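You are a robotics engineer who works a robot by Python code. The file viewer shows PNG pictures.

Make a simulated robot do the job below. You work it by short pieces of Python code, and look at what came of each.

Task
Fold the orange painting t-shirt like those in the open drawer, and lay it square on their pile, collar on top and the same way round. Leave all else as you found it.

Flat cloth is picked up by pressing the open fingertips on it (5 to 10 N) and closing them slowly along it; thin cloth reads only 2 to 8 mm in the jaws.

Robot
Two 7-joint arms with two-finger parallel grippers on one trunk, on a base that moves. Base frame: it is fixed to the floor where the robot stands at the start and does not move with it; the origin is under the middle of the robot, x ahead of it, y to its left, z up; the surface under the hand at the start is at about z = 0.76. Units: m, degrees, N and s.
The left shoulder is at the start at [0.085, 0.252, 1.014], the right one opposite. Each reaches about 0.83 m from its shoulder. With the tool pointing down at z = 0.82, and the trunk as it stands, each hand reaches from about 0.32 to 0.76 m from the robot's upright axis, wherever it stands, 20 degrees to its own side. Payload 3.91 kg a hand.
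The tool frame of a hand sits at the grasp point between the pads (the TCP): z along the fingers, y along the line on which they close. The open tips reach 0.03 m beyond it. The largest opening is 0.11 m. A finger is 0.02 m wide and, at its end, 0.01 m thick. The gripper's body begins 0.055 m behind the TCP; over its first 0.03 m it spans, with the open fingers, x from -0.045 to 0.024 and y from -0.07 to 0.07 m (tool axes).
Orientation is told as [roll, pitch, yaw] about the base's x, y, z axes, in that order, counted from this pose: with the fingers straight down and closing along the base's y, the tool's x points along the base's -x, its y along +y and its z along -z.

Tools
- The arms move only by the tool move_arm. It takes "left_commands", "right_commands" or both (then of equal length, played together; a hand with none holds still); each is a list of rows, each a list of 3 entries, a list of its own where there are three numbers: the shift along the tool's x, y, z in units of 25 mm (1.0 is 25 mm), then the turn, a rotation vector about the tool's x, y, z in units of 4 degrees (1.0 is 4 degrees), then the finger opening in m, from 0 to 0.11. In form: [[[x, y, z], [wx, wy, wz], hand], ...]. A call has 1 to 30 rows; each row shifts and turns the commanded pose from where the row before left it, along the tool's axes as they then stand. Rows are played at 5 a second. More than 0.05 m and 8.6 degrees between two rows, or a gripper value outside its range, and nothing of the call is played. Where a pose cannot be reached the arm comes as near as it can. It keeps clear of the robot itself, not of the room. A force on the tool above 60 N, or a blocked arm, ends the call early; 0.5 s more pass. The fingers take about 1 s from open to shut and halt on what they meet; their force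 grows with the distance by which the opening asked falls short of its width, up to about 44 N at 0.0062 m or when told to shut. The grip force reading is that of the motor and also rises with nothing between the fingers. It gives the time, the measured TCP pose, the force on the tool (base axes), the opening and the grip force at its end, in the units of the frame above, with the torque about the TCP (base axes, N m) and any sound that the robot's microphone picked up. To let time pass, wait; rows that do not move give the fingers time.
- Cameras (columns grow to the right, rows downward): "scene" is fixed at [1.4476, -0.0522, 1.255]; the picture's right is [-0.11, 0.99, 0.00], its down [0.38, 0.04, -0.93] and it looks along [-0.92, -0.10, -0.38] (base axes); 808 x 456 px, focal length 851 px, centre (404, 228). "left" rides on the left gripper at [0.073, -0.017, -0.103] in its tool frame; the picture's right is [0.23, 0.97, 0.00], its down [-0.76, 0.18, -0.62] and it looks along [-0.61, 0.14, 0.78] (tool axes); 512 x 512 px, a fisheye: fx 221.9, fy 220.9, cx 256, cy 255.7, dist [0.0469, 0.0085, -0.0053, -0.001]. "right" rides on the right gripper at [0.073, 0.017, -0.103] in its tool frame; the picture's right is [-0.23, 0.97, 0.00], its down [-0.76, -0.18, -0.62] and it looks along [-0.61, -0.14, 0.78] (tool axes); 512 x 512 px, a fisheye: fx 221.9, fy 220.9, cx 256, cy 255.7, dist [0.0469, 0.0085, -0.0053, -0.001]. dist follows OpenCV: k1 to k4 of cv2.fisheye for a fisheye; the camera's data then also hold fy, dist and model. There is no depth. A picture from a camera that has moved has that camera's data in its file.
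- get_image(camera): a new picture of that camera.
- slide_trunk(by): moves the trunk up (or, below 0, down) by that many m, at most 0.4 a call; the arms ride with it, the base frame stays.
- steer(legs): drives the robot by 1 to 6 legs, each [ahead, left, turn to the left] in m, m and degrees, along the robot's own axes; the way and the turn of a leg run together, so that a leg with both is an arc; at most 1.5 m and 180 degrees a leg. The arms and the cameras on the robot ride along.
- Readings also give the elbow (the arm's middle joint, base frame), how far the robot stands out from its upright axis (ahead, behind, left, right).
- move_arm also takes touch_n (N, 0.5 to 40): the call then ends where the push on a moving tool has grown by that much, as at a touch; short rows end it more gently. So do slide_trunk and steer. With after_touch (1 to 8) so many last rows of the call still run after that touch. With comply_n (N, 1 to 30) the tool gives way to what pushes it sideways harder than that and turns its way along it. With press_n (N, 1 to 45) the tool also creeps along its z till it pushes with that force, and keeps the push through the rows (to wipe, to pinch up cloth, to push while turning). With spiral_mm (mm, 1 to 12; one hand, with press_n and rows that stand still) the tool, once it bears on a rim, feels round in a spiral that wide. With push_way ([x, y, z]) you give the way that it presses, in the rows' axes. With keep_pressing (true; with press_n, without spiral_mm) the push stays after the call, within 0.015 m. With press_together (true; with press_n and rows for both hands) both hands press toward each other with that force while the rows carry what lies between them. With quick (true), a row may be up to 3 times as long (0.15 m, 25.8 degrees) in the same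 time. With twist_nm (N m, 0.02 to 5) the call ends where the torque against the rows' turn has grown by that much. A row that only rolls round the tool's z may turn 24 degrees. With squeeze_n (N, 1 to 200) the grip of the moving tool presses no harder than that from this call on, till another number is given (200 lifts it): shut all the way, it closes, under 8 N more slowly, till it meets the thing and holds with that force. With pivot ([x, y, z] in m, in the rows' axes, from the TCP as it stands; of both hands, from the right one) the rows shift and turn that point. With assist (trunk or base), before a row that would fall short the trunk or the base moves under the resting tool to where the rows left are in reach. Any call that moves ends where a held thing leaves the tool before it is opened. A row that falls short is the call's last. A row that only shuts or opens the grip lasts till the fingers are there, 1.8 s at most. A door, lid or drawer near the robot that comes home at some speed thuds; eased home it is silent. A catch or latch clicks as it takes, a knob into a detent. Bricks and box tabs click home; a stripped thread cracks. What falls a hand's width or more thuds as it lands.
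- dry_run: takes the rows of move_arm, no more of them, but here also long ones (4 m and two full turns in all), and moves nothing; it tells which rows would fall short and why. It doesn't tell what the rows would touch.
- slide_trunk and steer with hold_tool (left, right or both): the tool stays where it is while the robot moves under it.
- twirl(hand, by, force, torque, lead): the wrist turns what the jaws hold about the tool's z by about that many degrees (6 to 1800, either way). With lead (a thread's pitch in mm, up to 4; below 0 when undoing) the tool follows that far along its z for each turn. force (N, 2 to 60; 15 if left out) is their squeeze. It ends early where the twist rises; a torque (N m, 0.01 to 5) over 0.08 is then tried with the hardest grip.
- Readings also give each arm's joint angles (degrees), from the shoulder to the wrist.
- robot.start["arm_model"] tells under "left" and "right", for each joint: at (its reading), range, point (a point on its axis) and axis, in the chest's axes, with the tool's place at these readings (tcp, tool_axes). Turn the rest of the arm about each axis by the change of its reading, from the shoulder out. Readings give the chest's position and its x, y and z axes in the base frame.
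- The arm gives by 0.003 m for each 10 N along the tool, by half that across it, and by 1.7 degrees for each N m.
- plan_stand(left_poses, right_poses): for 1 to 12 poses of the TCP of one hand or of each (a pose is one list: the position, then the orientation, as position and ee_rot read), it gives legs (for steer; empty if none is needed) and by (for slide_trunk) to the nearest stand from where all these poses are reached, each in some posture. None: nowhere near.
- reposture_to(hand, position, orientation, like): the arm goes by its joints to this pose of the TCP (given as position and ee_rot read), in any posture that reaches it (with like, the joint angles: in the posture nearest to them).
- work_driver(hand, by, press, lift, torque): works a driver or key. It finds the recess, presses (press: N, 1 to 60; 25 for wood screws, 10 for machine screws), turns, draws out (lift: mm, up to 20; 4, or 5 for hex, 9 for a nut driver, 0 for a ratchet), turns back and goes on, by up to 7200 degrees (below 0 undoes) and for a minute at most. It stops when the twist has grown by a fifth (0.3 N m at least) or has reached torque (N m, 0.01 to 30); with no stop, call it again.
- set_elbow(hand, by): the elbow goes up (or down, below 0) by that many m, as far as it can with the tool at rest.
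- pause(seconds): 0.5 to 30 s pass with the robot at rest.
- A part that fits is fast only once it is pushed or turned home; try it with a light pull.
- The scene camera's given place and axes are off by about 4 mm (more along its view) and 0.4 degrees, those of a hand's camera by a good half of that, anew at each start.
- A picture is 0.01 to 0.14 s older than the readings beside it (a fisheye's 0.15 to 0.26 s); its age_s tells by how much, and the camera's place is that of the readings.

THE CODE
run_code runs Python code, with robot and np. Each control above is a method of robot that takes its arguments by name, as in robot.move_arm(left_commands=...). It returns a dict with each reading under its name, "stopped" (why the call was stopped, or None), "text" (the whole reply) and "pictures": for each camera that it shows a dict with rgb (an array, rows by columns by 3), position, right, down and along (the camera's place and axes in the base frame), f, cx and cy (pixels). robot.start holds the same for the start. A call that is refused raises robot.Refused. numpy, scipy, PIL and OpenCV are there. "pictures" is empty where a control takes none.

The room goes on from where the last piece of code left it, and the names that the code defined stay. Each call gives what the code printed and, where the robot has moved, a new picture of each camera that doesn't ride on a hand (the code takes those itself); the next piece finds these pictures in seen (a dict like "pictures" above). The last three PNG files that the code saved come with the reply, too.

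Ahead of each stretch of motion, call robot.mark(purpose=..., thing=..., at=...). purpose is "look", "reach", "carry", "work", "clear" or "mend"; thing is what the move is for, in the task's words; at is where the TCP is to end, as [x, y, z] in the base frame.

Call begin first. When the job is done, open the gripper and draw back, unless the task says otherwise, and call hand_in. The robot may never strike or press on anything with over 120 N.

Request:
begin()

```text
The code runs in /workdir/runs/start0.
time_s: 0.0
left_position: [0.4334, 0.0098, 1.0041]
left_ee_rot: [-0.1, -0.3, 0.2]
left_ft_force: [0.0, 0.0, 0.0]
left_ft_torque: [0.0, 0.0, 0.0]
left_grip_width: 0.11
left_grasp_force: 0.0
left_joint angles: [147.9, 15.4, -84.8, 99.4, -66.5, 96.9, -93.2]
left_elbow: [0.387, 0.3109, 1.1441]
right_position: [0.4159, -0.3528, 0.9427]
right_ee_rot: [-0.1, -0.6, 0.0]
right_ft_force: [0.0, 0.0, 0.0]
right_ft_torque: [0.0, 0.0, 0.0]
right_grip_width: 0.11
right_grasp_force: 0.0
right_joint angles: [152.3, 73.3, -98.5, 122.0, 105.5, -100.4, 49.4]
right_elbow: [0.197, -0.5617, 1.0669]
trunk travel left (down, up): [-0.274, 0.241]
robot x, y, heading: [-0.001, 0.0003, 0.4]
stands out: [0.48, 0.32, 0.37, 0.63]
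chest position: [0.0685, 0.0001, 1.0255]
chest axes: [[0.8194, 0.0, -0.5732], [0.0, 1.0, 0.0], [0.5732, 0.0, 0.8194]]
at 0 s; pictures: scene
```

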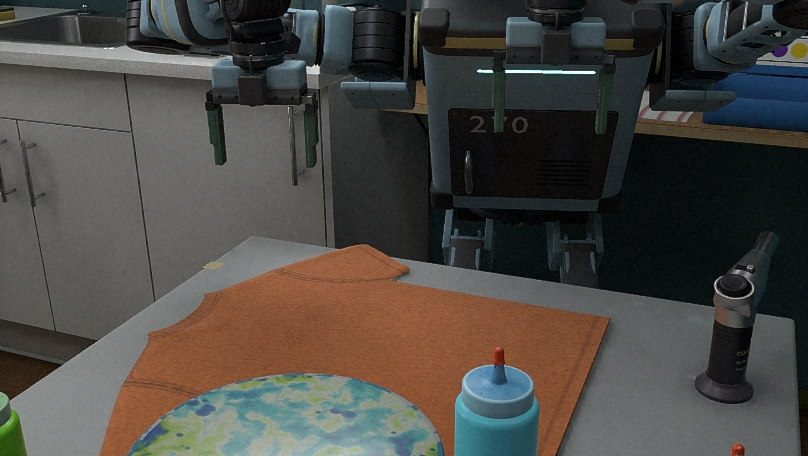

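```python
from PIL import Image
import json
print(robot.start.keys())
for c in ['left','right','scene']:
    r = robot.get_image(camera=c)
    p = r['pictures'][c]
    print(c, {k:v for k,v in p.items() if k!='rgb'})
    Image.fromarray(p['rgb']).resize((1024,1024) if c!='scene' else (1616,912), Image.LANCZOS).save(f'{c}.png')
print(robot.start['arm_model'])
```

```text
dict_keys(['stopped', 'text', 'time_s', 'left_position', 'left_ee_rot', 'left_ft_force', 'left_ft_torque', 'left_grip_width', 'left_grasp_force', 'left_joint angles', 'left_elbow', 'right_position', 'right_ee_rot', 'right_ft_force', 'right_ft_torque', 'right_grip_width', 'right_grasp_force', 'right_joint angles', 'right_elbow', 'trunk travel left (down, up)', 'robot x, y, heading', 'stands out', 'chest position', 'chest axes', 'pictures', 'arm_model'])
left {'position': array([ 0.3605, -0.0077,  1.1079]), 'right': array([-0.2317,  0.9728, -0.0041]), 'down': array([0.7567, 0.183 , 0.6276]), 'along': array([ 0.6112,  0.1423, -0.7786]), 'f': 221.9, 'cx': 256.0, 'cy': 255.7, 'fy': 220.9, 'dist': array([ 0.0469,  0.0085, -0.0053, -0.001 ]), 'model': 'fisheye', 'age_s': 0.171}
right {'position': array([ 0.3416, -0.3343,  1.0447]), 'right': array([2.260e-01, 9.741e-01, 8.000e-04]), 'down': array([ 0.7547, -0.1756,  0.6321]), 'along': array([ 0.6159, -0.1423, -0.7749]), 'f': 221.9, 'cx': 256.0, 'cy': 255.7, 'fy': 220.9, 'dist': array([ 0.0469,  0.0085, -0.0053, -0.001 ]), 'model': 'fisheye', 'age_s': 0.235}
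scene {'position': array([ 1.4476, -0.0522,  1.255 ]), 'right': array([-0.1094,  0.994 ,  0.    ]), 'down': array([ 0.3759,  0.0414, -0.9257]), 'along': array([-0.9202, -0.1013, -0.3782]), 'f': 850.9, 'cx': 404.0, 'cy': 228.0, 'age_s': 0.085}
{'left': {'at': [147.87, 15.37, -84.75, 99.41, -66.52, 96.92, -93.23], 'range': [[-66.0, 170.0], [-23.0, 147.0], [-147.0, 147.0], [2.0, 144.0], [-164.0, 164.0], [-115.0, 115.0], [-172.0, 172.0]], 'point': [[0.02, 0.182, 0.0], [0.02, 0.252, 0.0], [0.0712, 0.2785, 0.0815], [0.1926, 0.3114, 0.2799], [0.2059, 0.2171, 0.3187], [0.2014, 0.0102, 0.3468], [0.2331, 0.0101, 0.302]], 'axis': [[0.0, -1.0, 0.0], [-0.8468, 0.0, 0.5319], [-0.5129, -0.265, -0.8165], [0.8561, -0.0882, -0.5092], [0.0218, 0.9906, -0.1349], [0.8146, 0.0606, 0.5768], [-0.578, 0.0023, 0.8161]], 'slides': [False, False, False, False, False, False, False], 'tcp': [0.3112, 0.0098, 0.1918], 'tool_axes': [[-0.8161, -0.0042, -0.5779], [-0.0022, 1.0, -0.0043], [0.578, -0.0023, -0.8161]]}, 'right': {'at': [152.29, 73.32, -98.54, 121.96, 105.55, -100.44, 49.44], 'range': [[-66.0, 170.0], [-23.0, 147.0], [-147.0, 147.0], [2.0, 144.0], [-164.0, 164.0], [-115.0, 115.0], [-172.0, 172.0]], 'point': [[0.02, -0.182, 0.0], [0.02, -0.252, 0.0], [0.0333, -0.3476, 0.0254], [0.0816, -0.5623, 0.1077], [0.1348, -0.5086, 0.1773], [0.2214, -0.3524, 0.2856], [0.2534, -0.3525, 0.2409]], 'axis': [[0.0, -1.0, 0.0], [0.8853, 0.0, -0.465], [0.1335, -0.9579, 0.2542], [-0.8093, 0.0426, 0.5858], [0.4146, 0.7479, 0.5184], [0.6177, -0.6496, 0.4431], [0.582, -0.0013, -0.8132]], 'slides': [False, False, False, False, False, False, False], 'tcp': [0.332, -0.3526, 0.1311], 'tool_axes': [[-0.8132, -0.0008, -0.582], [0.0002, 1.0, -0.0015], [0.582, -0.0013, -0.8132]]}}
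at 0 s; pictures: left.png, right.png, scene.png
```

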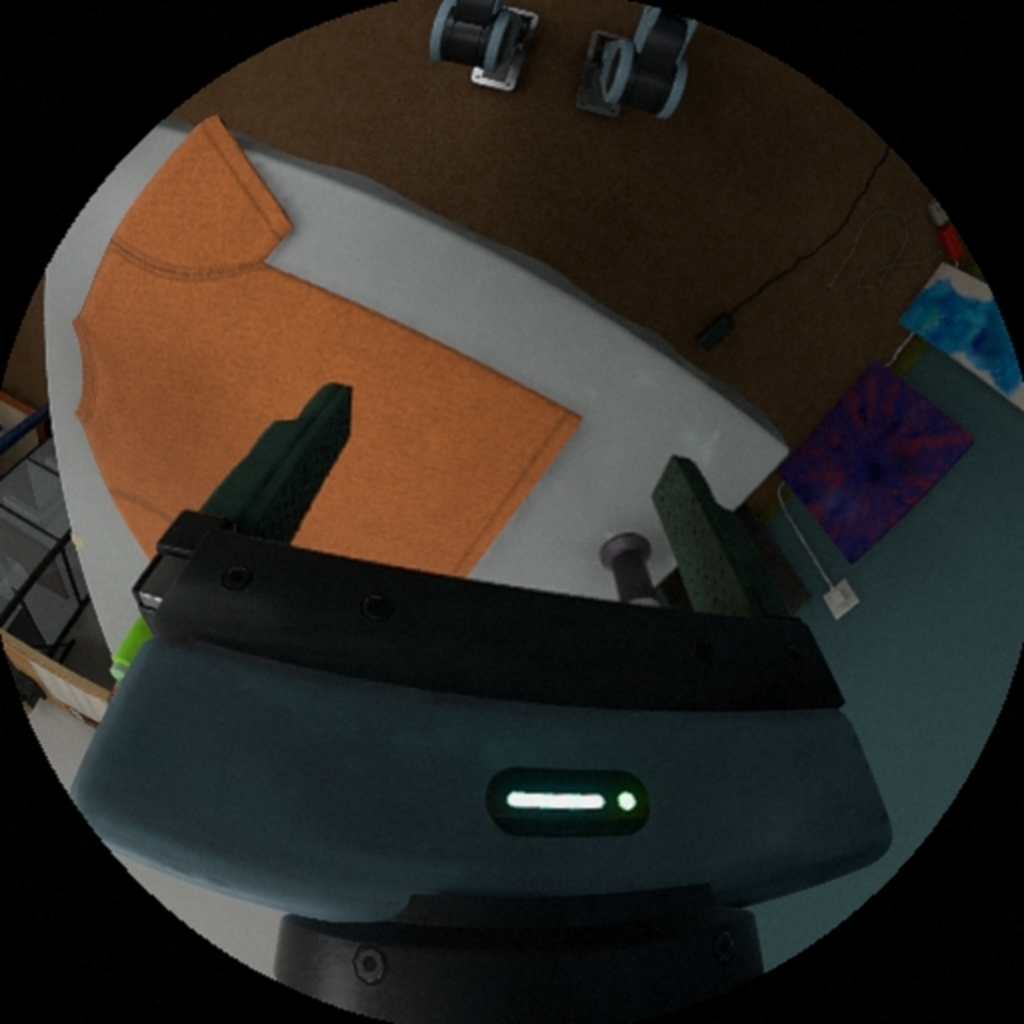

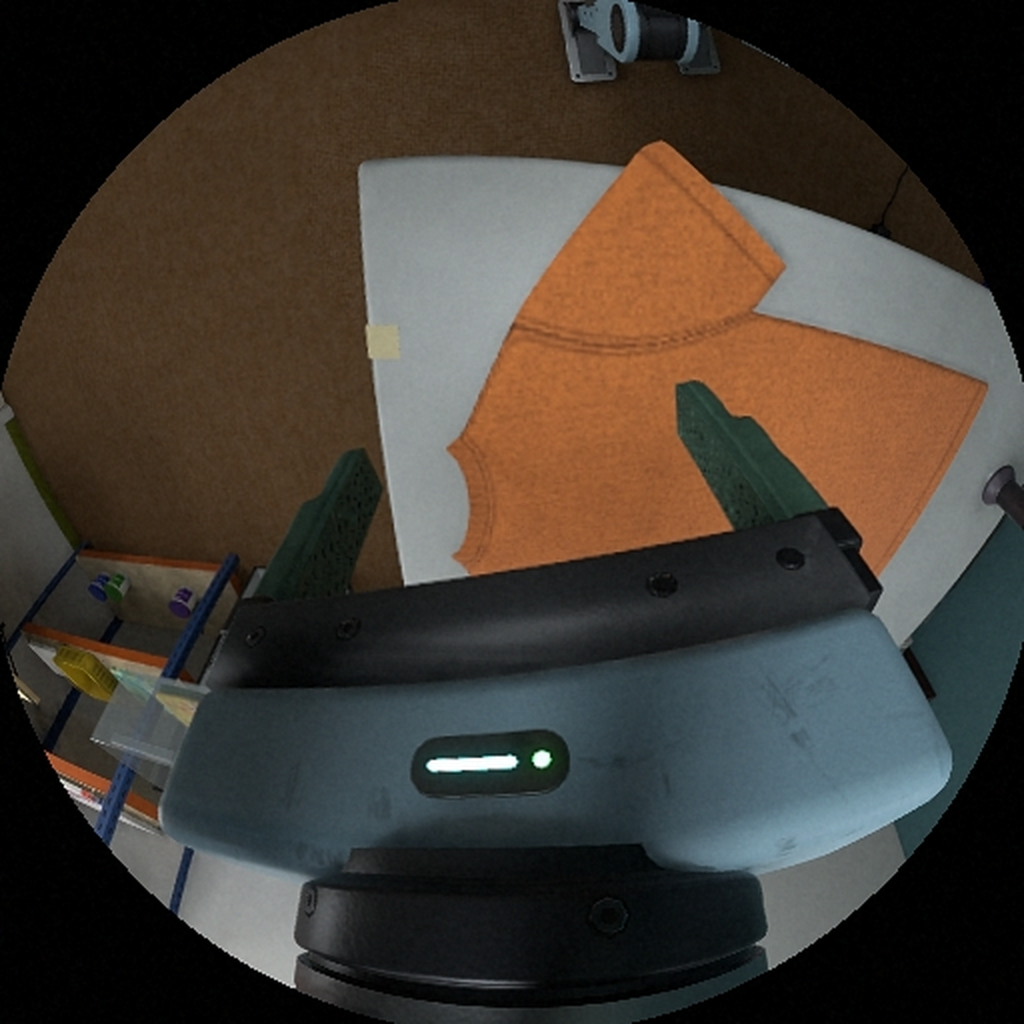

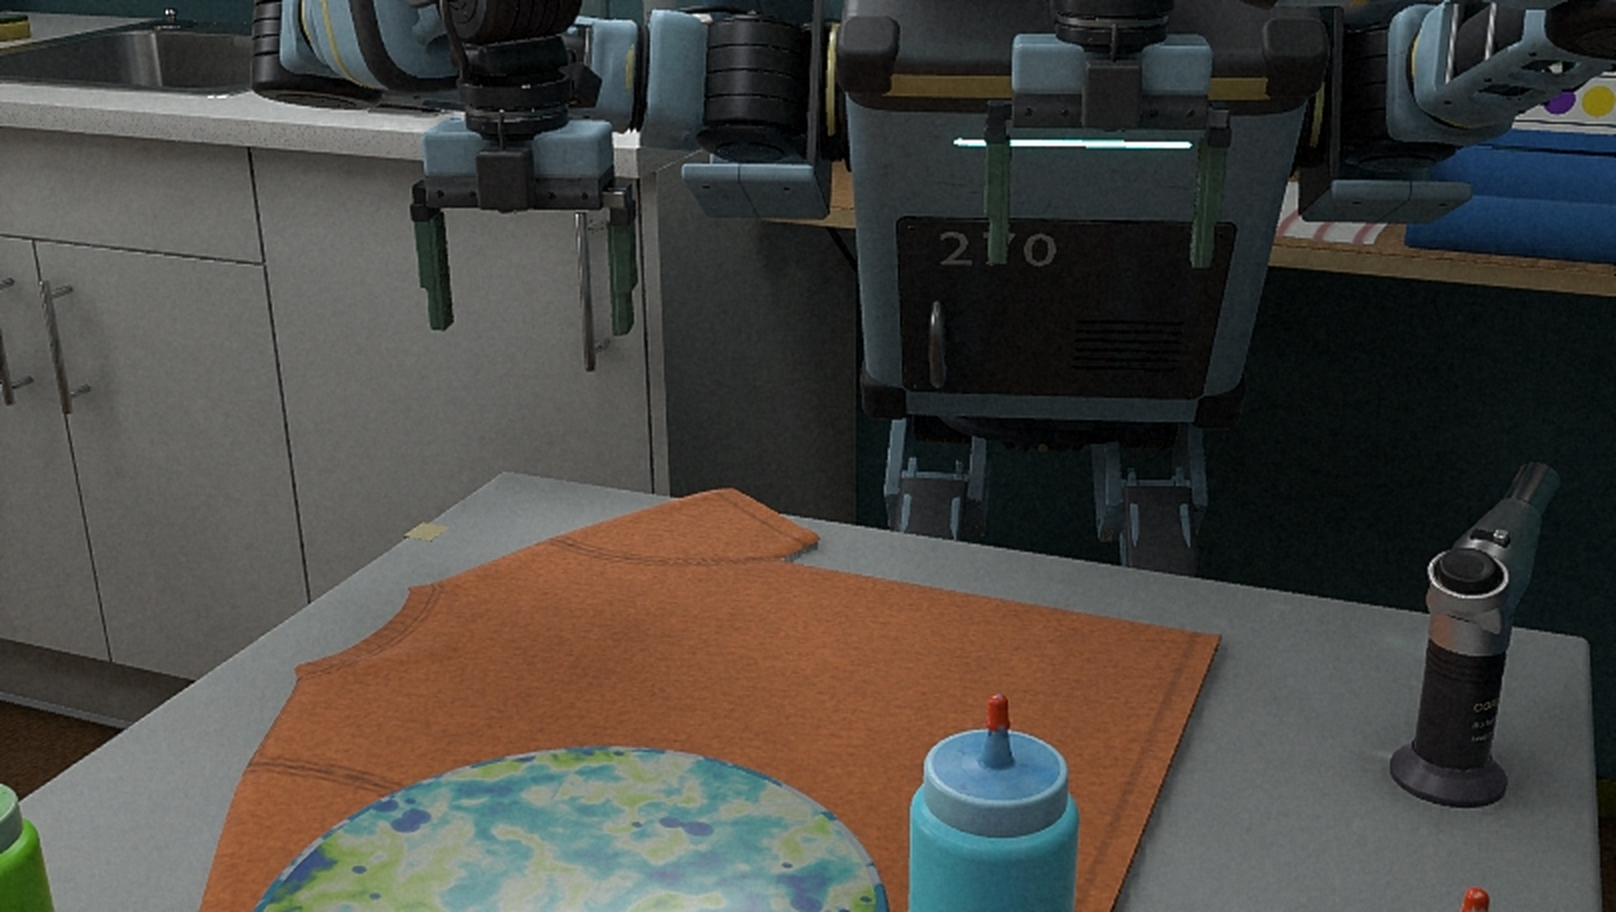

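```python
import cv2
from scipy.spatial.transform import Rotation as Rot
def proj(p, P):
    P=np.asarray(P,float); d=P-p['position']
    x=d@p['right']; y=d@p['down']; z=d@p['along']
    if p.get('model')=='fisheye':
        r=np.hypot(x,y); th=np.arctan2(r,z); k=p['dist']
        td=th*(1+k[0]*th**2+k[1]*th**4+k[2]*th**6+k[3]*th**8)
        s=td/np.maximum(r,1e-9)
        u=p['cx']+p['f']*x*s; v=p['cy']+p['fy']*y*s
        bad=th>1.45
        u=np.where(bad,-1e4,u); v=np.where(bad,-1e4,v)
        return np.stack([u,v],-1)
    u=p['cx']+p['f']*x/z; v=p['cy']+p['f']*y/z
    u=np.where(z<=0,-1e4,u)
    return np.stack([u,v],-1)
def ray(p,u,v):
    if p.get('model')=='fisheye':
        a=(u-p['cx'])/p['f']; b=(v-p['cy'])/p['fy']; td=np.hypot(a,b); th=td; k=p['dist']
        for _ in range(20):
            f=th*(1+k[0]*th**2+k[1]*th**4+k[2]*th**6+k[3]*th**8)-td
            df=1+3*k[0]*th**2+5*k[1]*th**4+7*k[2]*th**6+9*k[3]*th**8
            th-=f/df
        s=np.sin(th)/max(td,1e-9)
        d=a*s*p['right']+b*s*p['down']+np.cos(th)*p['along']
    else:
        d=(u-p['cx'])/p['f']*p['right']+(v-p['cy'])/p['f']*p['down']+p['along']
    return d/np.linalg.norm(d)
def onz(p,u,v,z):
    d=ray(p,u,v); t=(z-p['position'][2])/d[2]; return p['position']+t*d
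def tri(obs):
    A=np.zeros((3,3)); b=np.zeros(3)
    for p,u,v in obs:
        d=ray(p,u,v); M=np.eye(3)-np.outer(d,d); A+=M; b+=M@p['position']
    X=np.linalg.solve(A,b)
    res=[np.linalg.norm(np.cross(X-p['position'],ray(p,u,v))) for p,u,v in obs]
    return X.round(4),np.round(res,4)
def ortho(p,z,xr=(0.1,1.1),yr=(-0.7,0.6),res=0.00125,grid=0.1,name=None):
    # picture: up = +x, left = +y
    xs=np.arange(xr[1],xr[0],-res); ys=np.arange(yr[1],yr[0],-res)
    X,Y=np.meshgrid(xs,ys,indexing='ij')
    uv=proj(p,np.stack([X,Y,np.full_like(X,z)],-1)).astype(np.float32)
    im=cv2.remap(p['rgb'],uv[...,0],uv[...,1],cv2.INTER_CUBIC)
    im=np.ascontiguousarray(im)
    if grid:
        ov=im.copy()
        for x in np.arange(np.ceil(xr[0]/grid)*grid,xr[1],grid):
            r=int(round((xr[1]-x)/res)); cv2.line(ov,(0,r),(im.shape[1],r),(255,255,255),1); cv2.putText(im,f'{x:.2f}',(2,r-2),0,0.45,(255,255,0),1);cv2.putText(ov,f'{x:.2f}',(2,r-2),0,0.45,(255,255,0),1)
        for y in np.arange(np.ceil(yr[0]/grid)*grid,yr[1],grid):
            c=int(round((yr[1]-y)/res)); cv2.line(ov,(c,0),(c,im.shape[0]),(255,255,255),1); cv2.putText(im,f'{y:.2f}',(c+2,12),0,0.45,(255,255,0),1);cv2.putText(ov,f'{y:.2f}',(c+2,12),0,0.45,(255,255,0),1)
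        im=cv2.addWeighted(im,0.7,ov,0.3,0)
    if name: Image.fromarray(im).save(name)
    return im
def snap(c): return robot.get_image(camera=c)['pictures'][c]
P0={c:snap(c) for c in ['left','right','scene']}
for c in P0: ortho(P0[c],0.76,name=f'o_{c}.png')
print('hem near corner',tri([(P0['left'],581/2,420/2),(P0['right'],988/2,384/2),(P0['scene'],1220/2,635/2)]))
print('armpit',tri([(P0['left'],266/2,263/2),(P0['right'],753/2,311/2),(P0['scene'],785/2,561/2)]))
print('neck near',tri([(P0['left'],74/2,322/2),(P0['right'],447/2,449/2),(P0['scene'],411/2,588/2)]))
print('neck far',tri([(P0['left'],76/2,413/2),(P0['right'],453/2,556/2),(P0['scene'],297/2,666/2)]))
print('sleeve',tri([(P0['left'],293/2,227/2),(P0['right'],786/2,266/2),(P0['scene'],819/2,541/2)]))
print('sleeve tip',tri([(P0['left'],217/2,115/2),(P0['right'],660/2,141/2),(P0['scene'],730/2,488/2)]))
print('table corner R',tri([(P0['right'],360/2,161/2),(P0['scene'],503/2,472/2)]))
print('table corner L',tri([(P0['left'],790/2,450/2),(P0['scene'],1589/2,637/2)]))
```

```text
hem near corner (array([0.5163, 0.0918, 0.7639]), array([0.0023, 0.0028, 0.0045]))
armpit (array([ 0.4321, -0.1863,  0.7623]), array([0.0047, 0.0031, 0.0069]))
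neck near (array([ 0.4951, -0.4188,  0.7641]), array([0.0052, 0.0004, 0.0055]))
neck far (array([ 0.6035, -0.4503,  0.7648]), array([0.0056, 0.0014, 0.0043]))
sleeve (array([ 0.402 , -0.1642,  0.7644]), array([0.0041, 0.0014, 0.0046]))
sleeve tip (array([ 0.3167, -0.24  ,  0.7635]), array([0.0046, 0.004 , 0.0059]))
table corner R (array([ 0.2909, -0.413 ,  0.7563]), array([0.0009, 0.0009]))
table corner L (array([0.49  , 0.3145, 0.7616]), array([0.0042, 0.0042]))
at 0 s; pictures: o_left.png, o_right.png, o_scene.png
```

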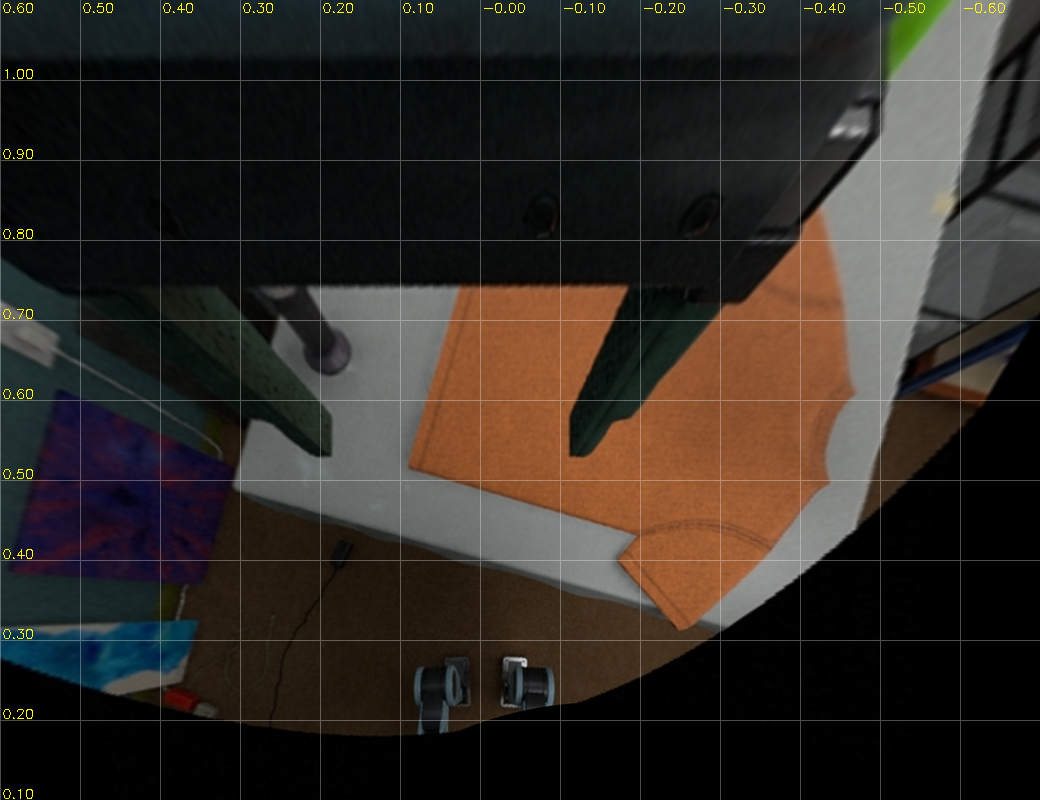

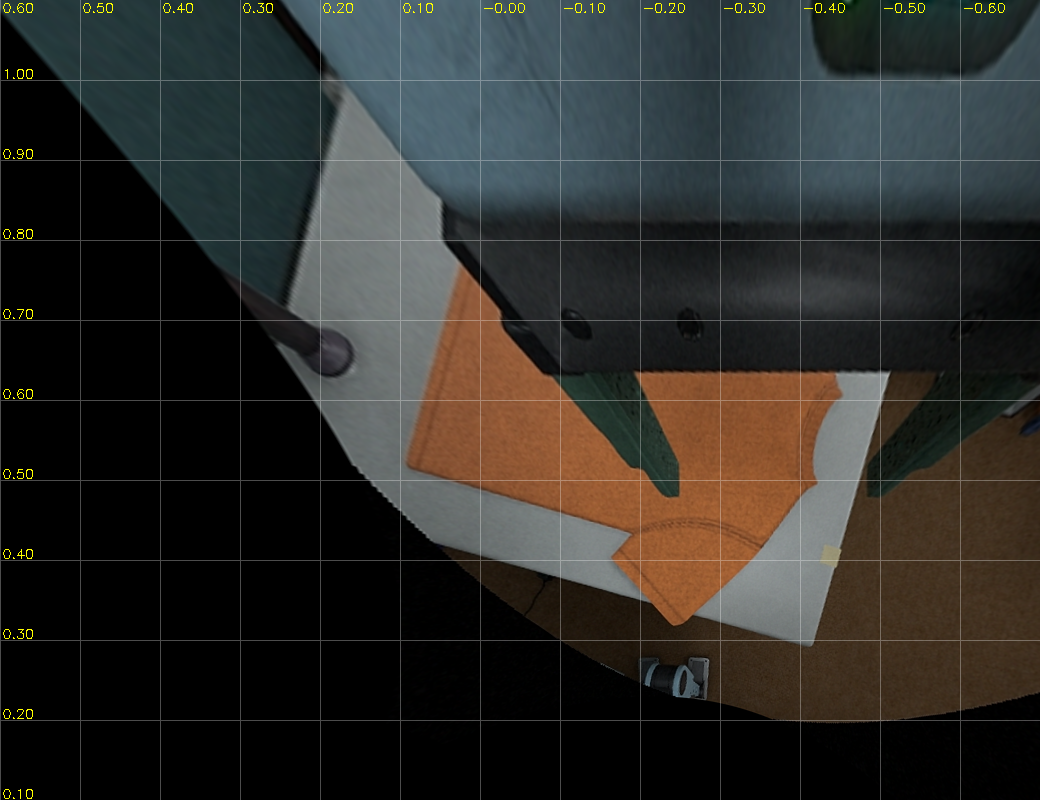

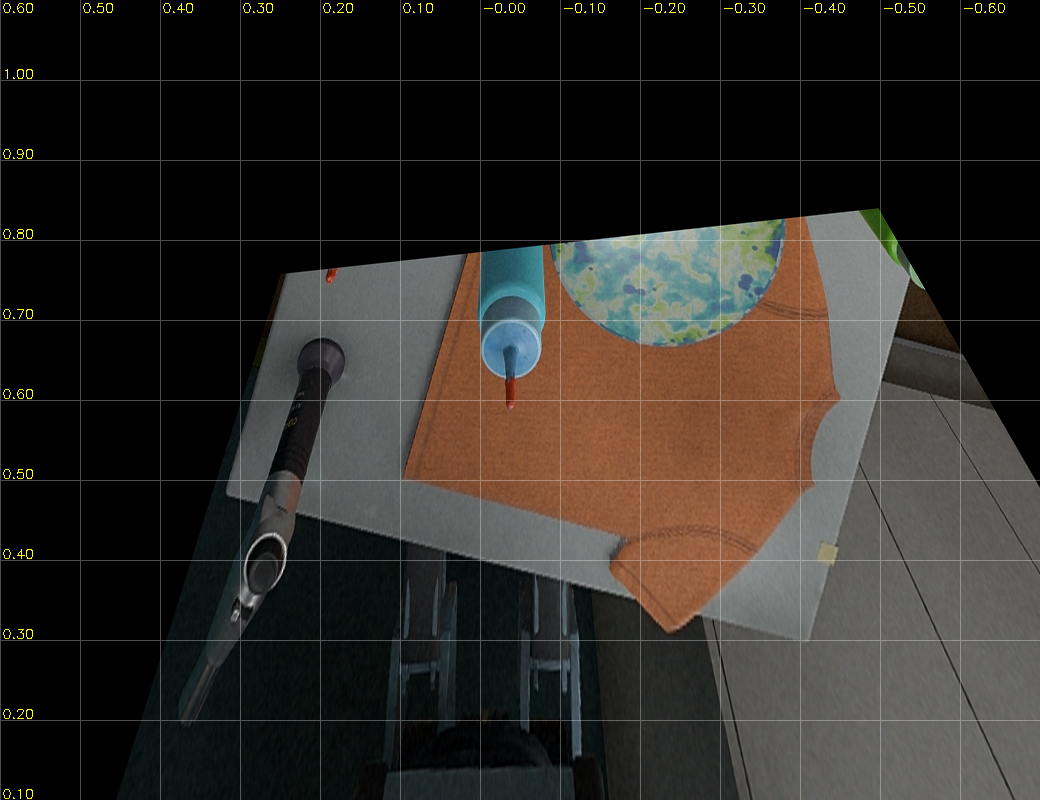

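```python
def crop(p,box,s=5,g=0.6,name='c.png'):
    im=p['rgb'][box[1]:box[3],box[0]:box[2]]
    im=(255*(im/255.)**g).astype(np.uint8)
    Image.fromarray(im).resize((im.shape[1]*s,im.shape[0]*s),Image.BICUBIC).save(name)
crop(P0['left'],(290,200,470,360),6,0.5,'c1.png')
crop(P0['right'],(400,220,512,420),6,0.5,'c2.png')
crop(P0['scene'],(608,0,808,456),3,0.5,'c3.png')
```

```text
at 0 s; pictures: c1.png, c2.png, c3.png
```

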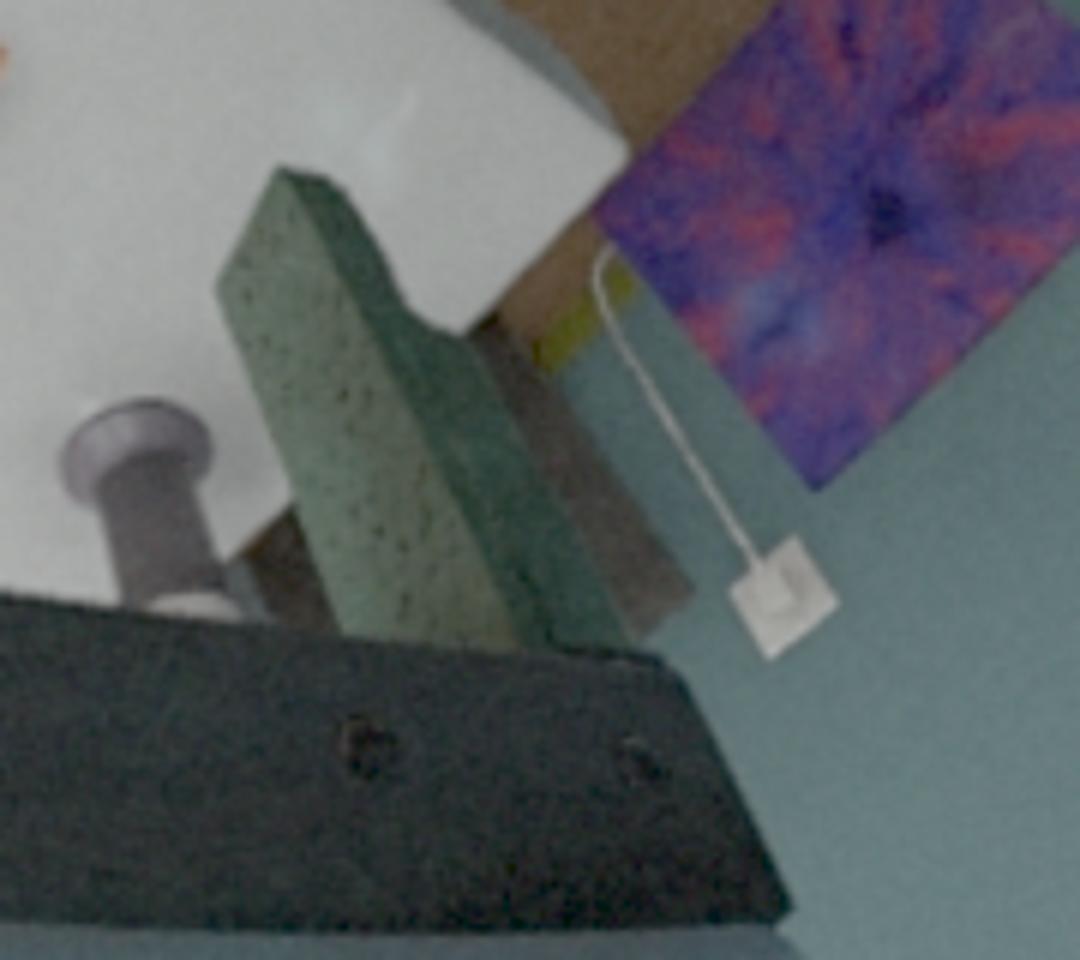

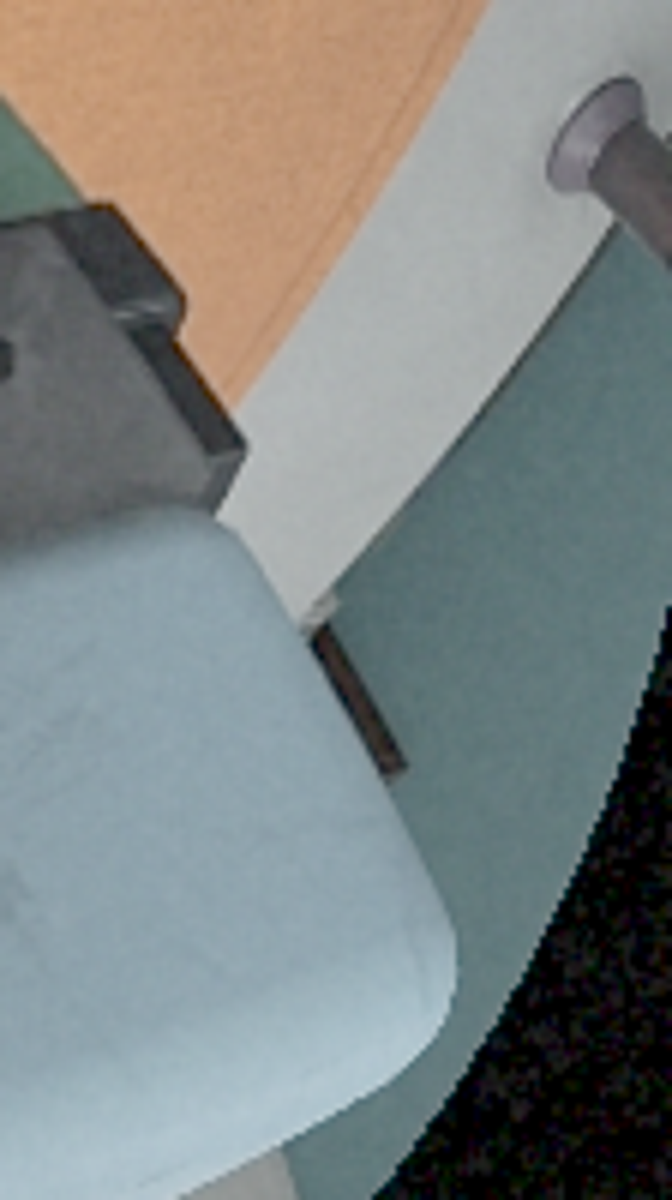

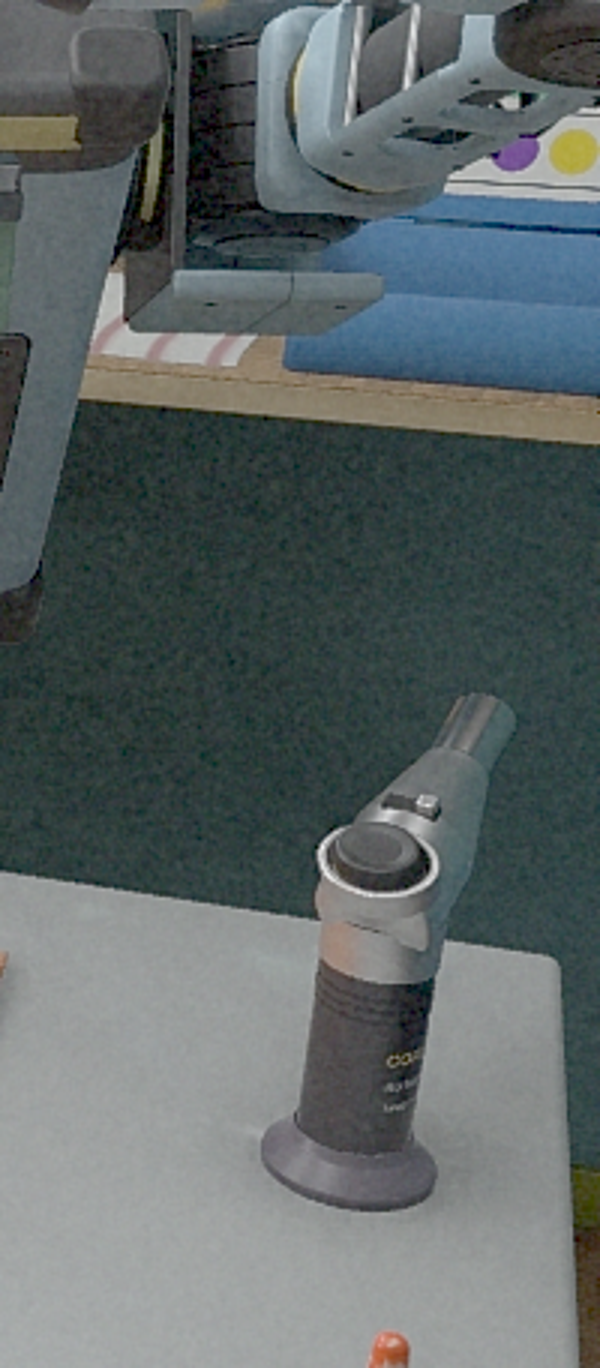

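```python
from scipy.spatial.transform import Slerp
R0=np.diag([-1.,1,-1])
def RM(rpy): return Rot.from_euler('xyz',rpy,degrees=True).as_matrix()@R0
def RPY(R): return Rot.from_matrix(R@R0.T).as_euler('xyz',degrees=True)
S=dict(robot.start)
def upd(r):
    global S
    for k,v in r.items():
        if k not in('pictures',): S[k]=v
    return r
def pose(h): return np.array(S[h+'_position'],float), RM(S[h+'_ee_rot'])
print(pose('left')[1]@np.array([-0.61,0.14,0.78]))
def rows_from(p0,Ra,path):
    rows=[]; p=p0; R=Ra
    for (q,Q,g) in path:
        rows.append([(R.T@(q-p)/0.025).tolist(), (Rot.from_matrix(R.T@Q).as_rotvec(degrees=True)/4).tolist(), float(g)])
        p,R=q,Q
    return rows
def line(p0,Ra,g0,p1,Rb,g1,n=None,step=0.04,ang=7.5):
    p0=np.asarray(p0,float); p1=np.asarray(p1,float)
    a=np.degrees(Rot.from_matrix(Ra.T@Rb).magnitude())
    if n is None: n=max(1,int(np.ceil(max(np.linalg.norm(p1-p0)/step,a/ang))))
    sl=Slerp([0,1],Rot.from_matrix([Ra,Rb]))
    return [(p0+(p1-p0)*t, sl(t).as_matrix(), g0+(g1-g0)*t) for t in np.arange(1,n+1)/n]
def show(r,hs=('left','right')):
    print('t',r.get('time_s'),'stopped',r.get('stopped'))
    for h in hs:
        print(h,r[h+'_position'],r[h+'_ee_rot'],'F',r[h+'_ft_force'],'w',r[h+'_grip_width'],'gf',r[h+'_grasp_force'],'q',r[h+'_joint angles'],'elb',r[h+'_elbow'])
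    print('base',r['robot x, y, heading'],'trunk',r['trunk travel left (down, up)'],'chest',r['chest position'], 'out',r['stands out'])
p,R=pose('left')
for tgt,rpy in [((0.52,0.25,1.35),(0,-50,20)),((0.55,0.25,1.25),(0,-50,20)),((0.55,0.3,1.4),(0,-55,25))]:
    rows=rows_from(p,R,line(p,R,.11,tgt,RM(rpy),.11))
    d=robot.dry_run(left_commands=rows); print(len(rows),d['text'])
print(d.keys())
```

```text
[ 0.61358928  0.14078111 -0.77703852]
11 left hand would fall short: row 2, 3, 4, 5, 6, 7, 8, 9, 10, 11 (row 2: the arm would meet the robot's body; short by 0.039 m and 5.0 degrees; the last pose is in reach with the trunk moved by 0.05 m; with assist the robot looks for a place from which the rows are in reach)
10 left hand would fall short: row 2, 3, 4, 5, 6, 7, 8 (row 2: the arm would meet the robot's body; short by 0.027 m and 4.0 degrees; another posture of the arm reaches the last pose; with assist the robot looks for a place from which the rows are in reach)
13 left hand would fall short: row 2, 3, 4, 5, 6, 7, 8, 9, 10, 11 (row 2: the arm would meet the robot's body; short by 0.036 m and 4.0 degrees; another posture of the arm reaches the last pose; with assist the robot looks for a place from which the rows are in reach)
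dict_keys(['stopped', 'text', 'left hand would fall short', 'pictures'])
at 0 s; pictures: scene
```

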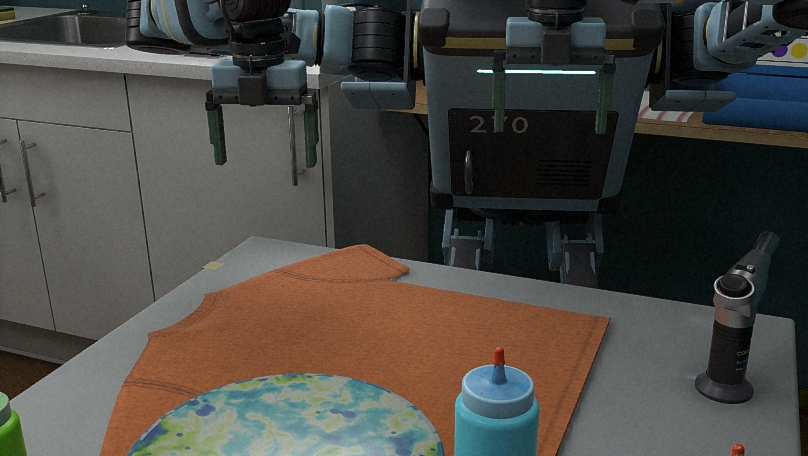

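```python
for tgt,rpy in [((0.65,0.2,1.2),(0,-50,20)),((0.68,0.25,1.25),(0,-55,20)),((0.65,0.3,1.15),(0,-55,25)),((0.70,0.25,1.3),(0,-55,20)),((0.62,0.25,1.12),(0,-55,20))]:
    rows=rows_from(p,R,line(p,R,.11,tgt,RM(rpy),.11))
    d=robot.dry_run(left_commands=rows); print(tgt,len(rows),d['text'])
```

```text
(0.65, 0.2, 1.2) 9 every row is in reach
(0.68, 0.25, 1.25) 11 every row is in reach
(0.65, 0.3, 1.15) 10 every row is in reach
(0.7, 0.25, 1.3) 12 every row is in reach
(0.62, 0.25, 1.12) 9 every row is in reach
at 0 s; pictures: scene
```

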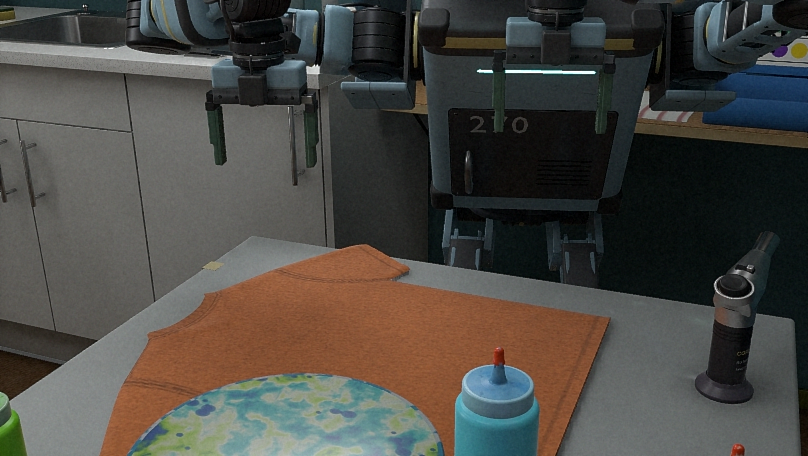

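```python
tgt=(0.70,0.25,1.30)
robot.mark(purpose='look',thing='open drawer with the pile of t-shirts',at=list(tgt))
r=upd(robot.move_arm(left_commands=rows_from(p,R,line(p,R,.11,tgt,RM((0,-55,20)),.11)))); show(r)
robot.pause(seconds=0.5)
L1=snap('left')
def big(p,name,s=2,g=0.8):
    im=(255*(p['rgb']/255.)**g).astype(np.uint8)
    Image.fromarray(im).resize((im.shape[1]*s,im.shape[0]*s),Image.LANCZOS).save(name)
big(L1,'l.png')
```

```text
t 2.9 stopped None
left [0.6999, 0.2497, 1.3002] [0.2, -54.9, 20.0] F [0.1, -0.1, 0.2] w 0.11 gf 0.0 q [163.8, 15.8, -86.1, 43.8, -114.0, 88.0, -138.2] elb [0.34, 0.314, 1.2211]
right [0.4158, -0.3529, 0.9427] [-0.1, -0.6, 0.0] F [-0.1, 0.2, 0.0] w 0.11 gf 0.1 q [152.3, 73.3, -98.5, 122.0, 105.6, -100.5, 49.5] elb [0.197, -0.5617, 1.0669]
base [-0.001, 0.0003, 0.4] trunk [-0.274, 0.241] chest [0.0686, -0.0, 1.0252] out [0.75, 0.32, 0.38, 0.63]
at 3 s; pictures: scene, l.png
```

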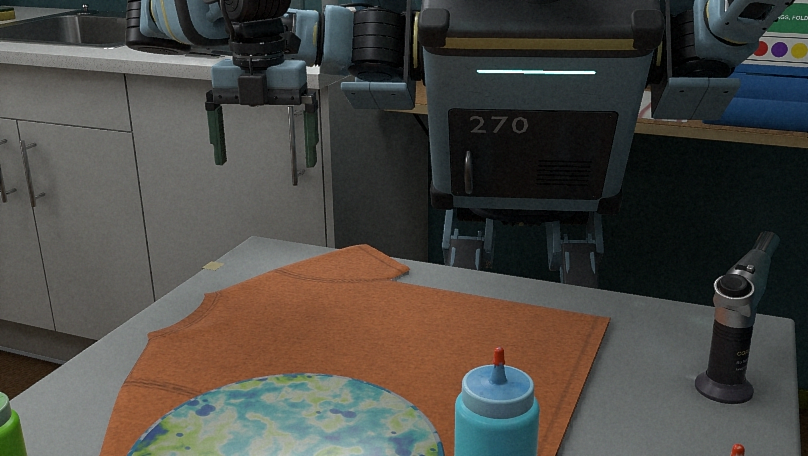

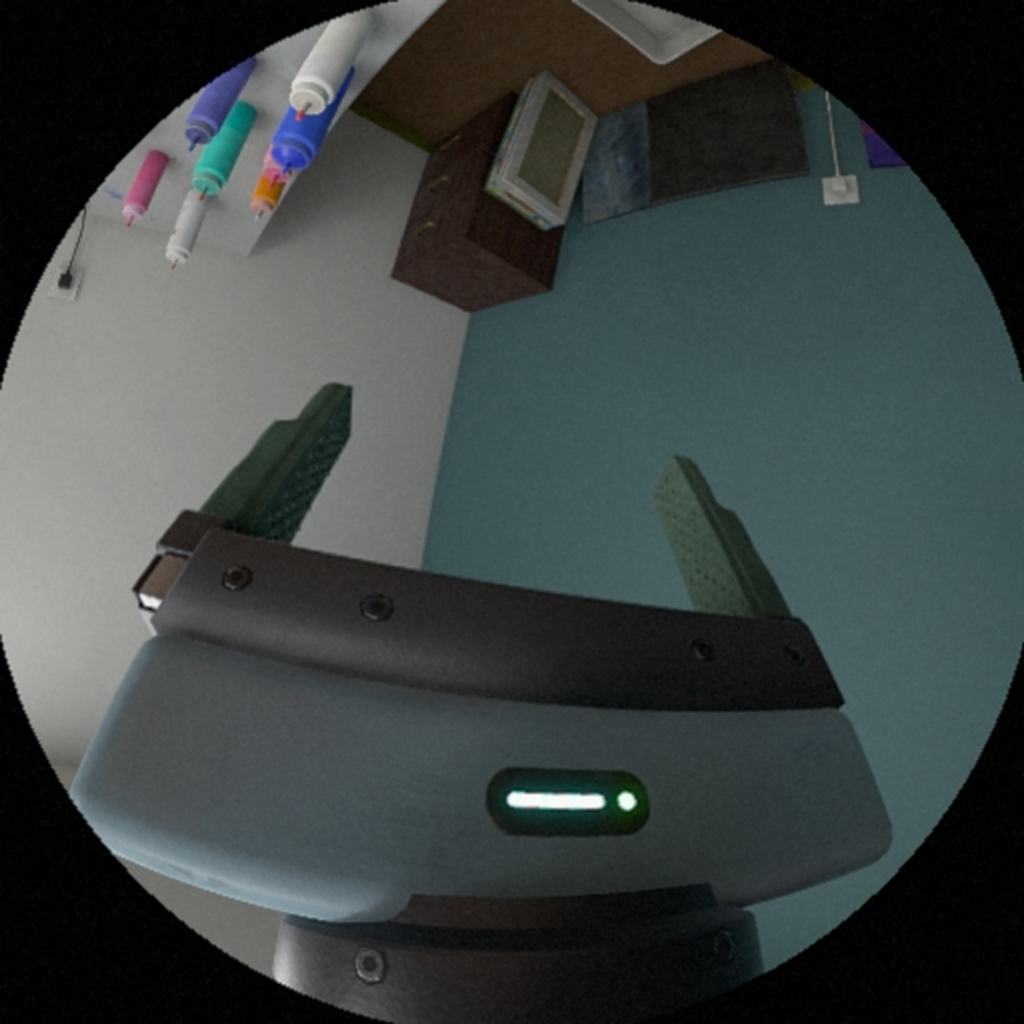

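```python
def virt(p,yaw,pitch,fov=70,W=900,H=700,g=0.7,name=None):
    a=np.array([np.cos(np.radians(pitch))*np.cos(np.radians(yaw)),np.cos(np.radians(pitch))*np.sin(np.radians(yaw)),np.sin(np.radians(pitch))])
    rt=np.array([np.sin(np.radians(yaw)),-np.cos(np.radians(yaw)),0]); dn=np.cross(a,rt)
    f=W/2/np.tan(np.radians(fov/2))
    U,V=np.meshgrid(np.arange(W)-W/2,np.arange(H)-H/2)
    D=a+U[...,None]/f*rt+V[...,None]/f*dn
    uv=proj(p,p['position']+D).astype(np.float32)
    im=cv2.remap(p['rgb'],uv[...,0],uv[...,1],cv2.INTER_CUBIC)
    im=(255*(im/255.)**g).astype(np.uint8)
    if name: Image.fromarray(im).save(name)
    return dict(position=p['position'],right=rt,down=dn,along=a,f=f,cx=W/2,cy=H/2,rgb=im)
virt(L1,30,-45,100,name='v1.png')
for u,v in [(660,65),(720,30),(575,0)]:
    print(ray(L1,u/2,v/2),onz(L1,u/2,v/2,0),onz(L1,u/2,v/2,0.6))
print('corner floor',onz(L1,430/2,150/2,0),'table far corner',onz(L1,248/2,255/2,0.76))
virt(P0['right'],-50,-30,100,name='v2.png')
virt(P0['left'],-50,-30,100,name='v3.png')
```

```text
[ 0.44808894  0.36975796 -0.81393818] [1.30358561 0.78085825 0.        ] [0.97327384 0.50828868 0.6       ]
[ 0.3276169   0.4004696  -0.85574019] [1.08557666 0.79866806 0.        ] [0.85586892 0.51787984 0.6       ]
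[ 0.46232584  0.18496378 -0.86720426] [1.28096548 0.46751633 0.        ] [0.96109216 0.33954387 0.6       ]
corner floor [ 2.17417070e+00  3.72987294e-01 -2.22044605e-16] table far corner [ 1.93750184 -0.09088383  0.76      ]
at 3 s; pictures: v1.png, v2.png, v3.png
```

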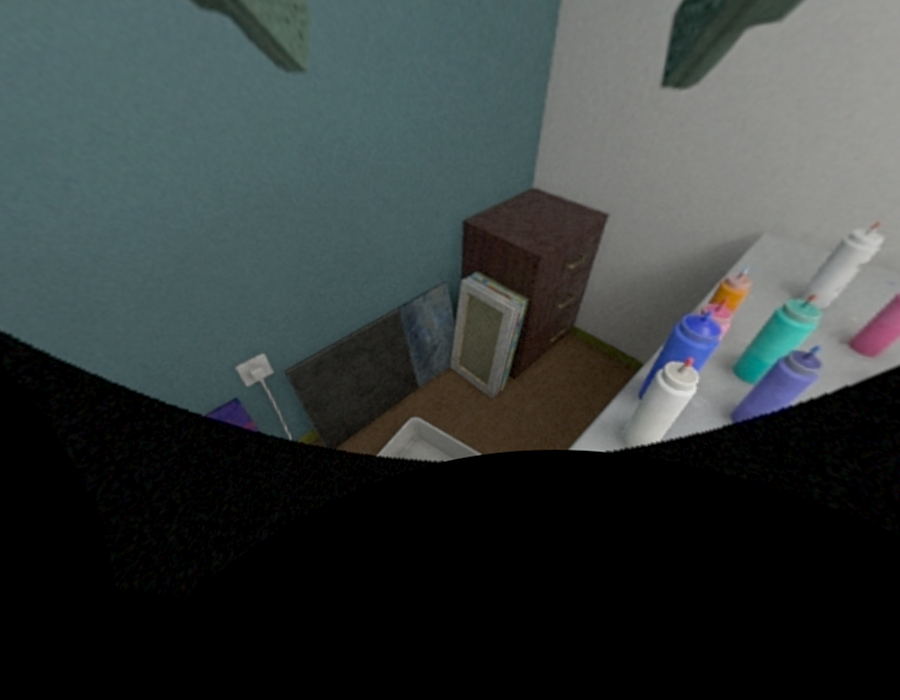

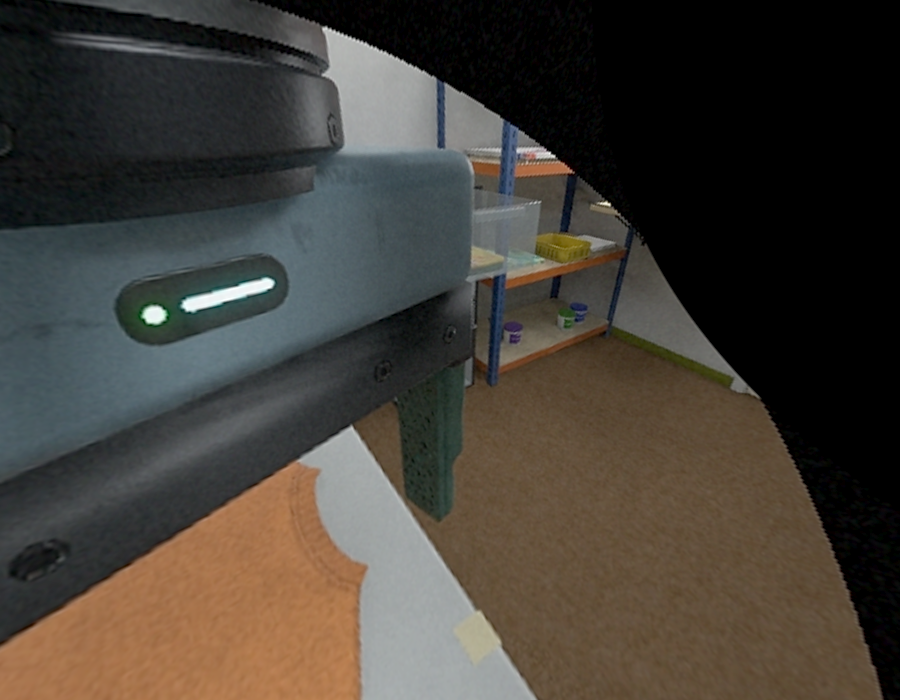

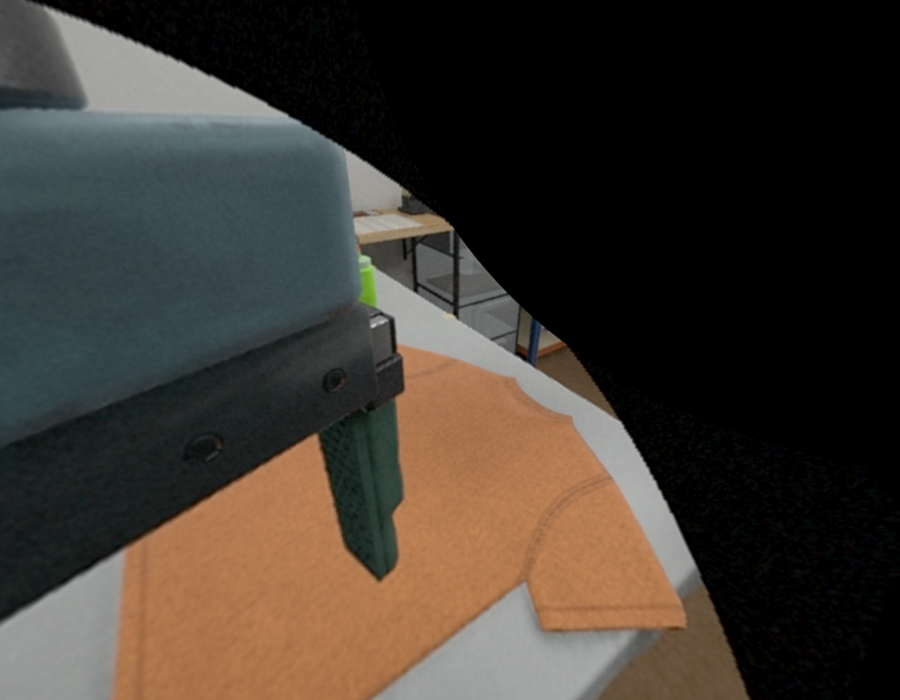

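```python
def both(pl,Rl,gl,pr,Rr,gr,n=None):
    a,A=pose('left'); b,B=pose('right')
    if n is None: n=max(len(line(a,A,0,pl,Rl,0)),len(line(b,B,0,pr,Rr,0)))
    return dict(left_commands=rows_from(a,A,line(a,A,gl[0],pl,Rl,gl[1],n)),right_commands=rows_from(b,B,line(b,B,gr[0],pr,Rr,gr[1],n)))
for pr in [(0.55,-0.75,1.2),(0.5,-0.75,1.25),(0.55,-0.72,1.15)]:
    c=both((0.62,-0.03,1.15),RM((0,-10,-15)),(.11,.11),pr,RM((0,-40,-50)),(.11,.11))
    print(len(c['left_commands']),robot.dry_run(**c)['text'])
```

```text
13 left hand would fall short: row 11, 12, 13 (row 11: the arm would meet the robot's body; short by 0.008 m and 1.0 degrees; the last pose is in reach with the trunk moved by 0.1 m; with assist the robot looks for a place from which the rows are in reach)
right hand would fall short: row 13 (row 13: the arm is stretched; short by 0.01 m and 1.0 degrees; the last pose is in reach with the trunk moved by 0.05 m; with assist the robot looks for a place from which the rows are in reach)
13 left hand would fall short: row 11, 12, 13 (row 11: the arm would meet the robot's body; short by 0.008 m and 1.0 degrees; the last pose is in reach with the trunk moved by 0.1 m; with assist the robot looks for a place from which the rows are in reach)
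right hand would fall short: row 13 (row 13: joint 1 at its end (1 is at the shoulder); short by 0.009 m and 1.0 degrees; the last pose is in reach with the trunk moved by 0.15 m; with assist the robot looks for a place from which the rows are in reach)
12 left hand would fall short: row 10, 11, 12 (row 10: the arm would meet the robot's body; short by 0.003 m and 1.0 degrees; the last pose is in reach with the trunk moved by 0.1 m; with assist the robot looks for a place from which the rows are in reach)
at 3 s; pictures: scene
```

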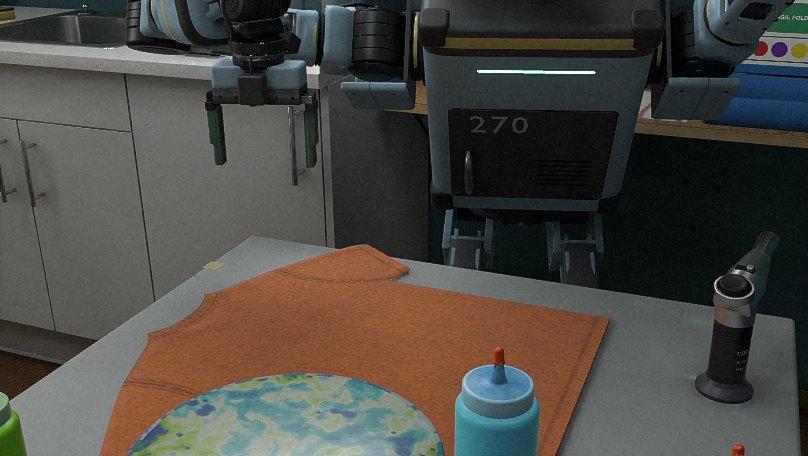

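```python
pl=(0.62,-0.02,1.09); pr=(0.54,-0.74,1.18)
c=both(pl,RM((0,-12,-20)),(.11,.11),pr,RM((0,-40,-50)),(.11,.11))
t=robot.dry_run(**c)['text']; print(t)
if 'short' not in t:
    robot.mark(purpose='look',thing='pile of t-shirts in the open drawer',at=list(pr))
    r=upd(robot.move_arm(**c)); show(r)
    L2=snap('left'); R2=snap('right'); big(L2,'l.png'); big(R2,'r.png')
```

```text
every row is in reach
t 6.4 stopped None
left [0.6196, -0.0195, 1.0899] [0.2, -12.1, -19.9] F [-0.3, -0.2, -0.2] w 0.11 gf 0.1 q [148.2, -5.0, -77.6, 42.2, -87.8, 103.3, -150.5] elb [0.385, 0.1939, 1.148]
right [0.5396, -0.7394, 1.1807] [-0.2, -40.1, -49.6] F [0.0, 0.0, 0.1] w 0.11 gf 0.0 q [161.2, 55.7, -80.4, 35.4, 52.0, -91.1, 17.6] elb [0.2532, -0.51, 1.1419]
base [-0.001, 0.0003, 0.4] trunk [-0.274, 0.241] chest [0.0687, 0.0005, 1.0247] out [0.66, 0.32, 0.31, 0.8]
at 6 s; pictures: scene, l.png, r.png
```

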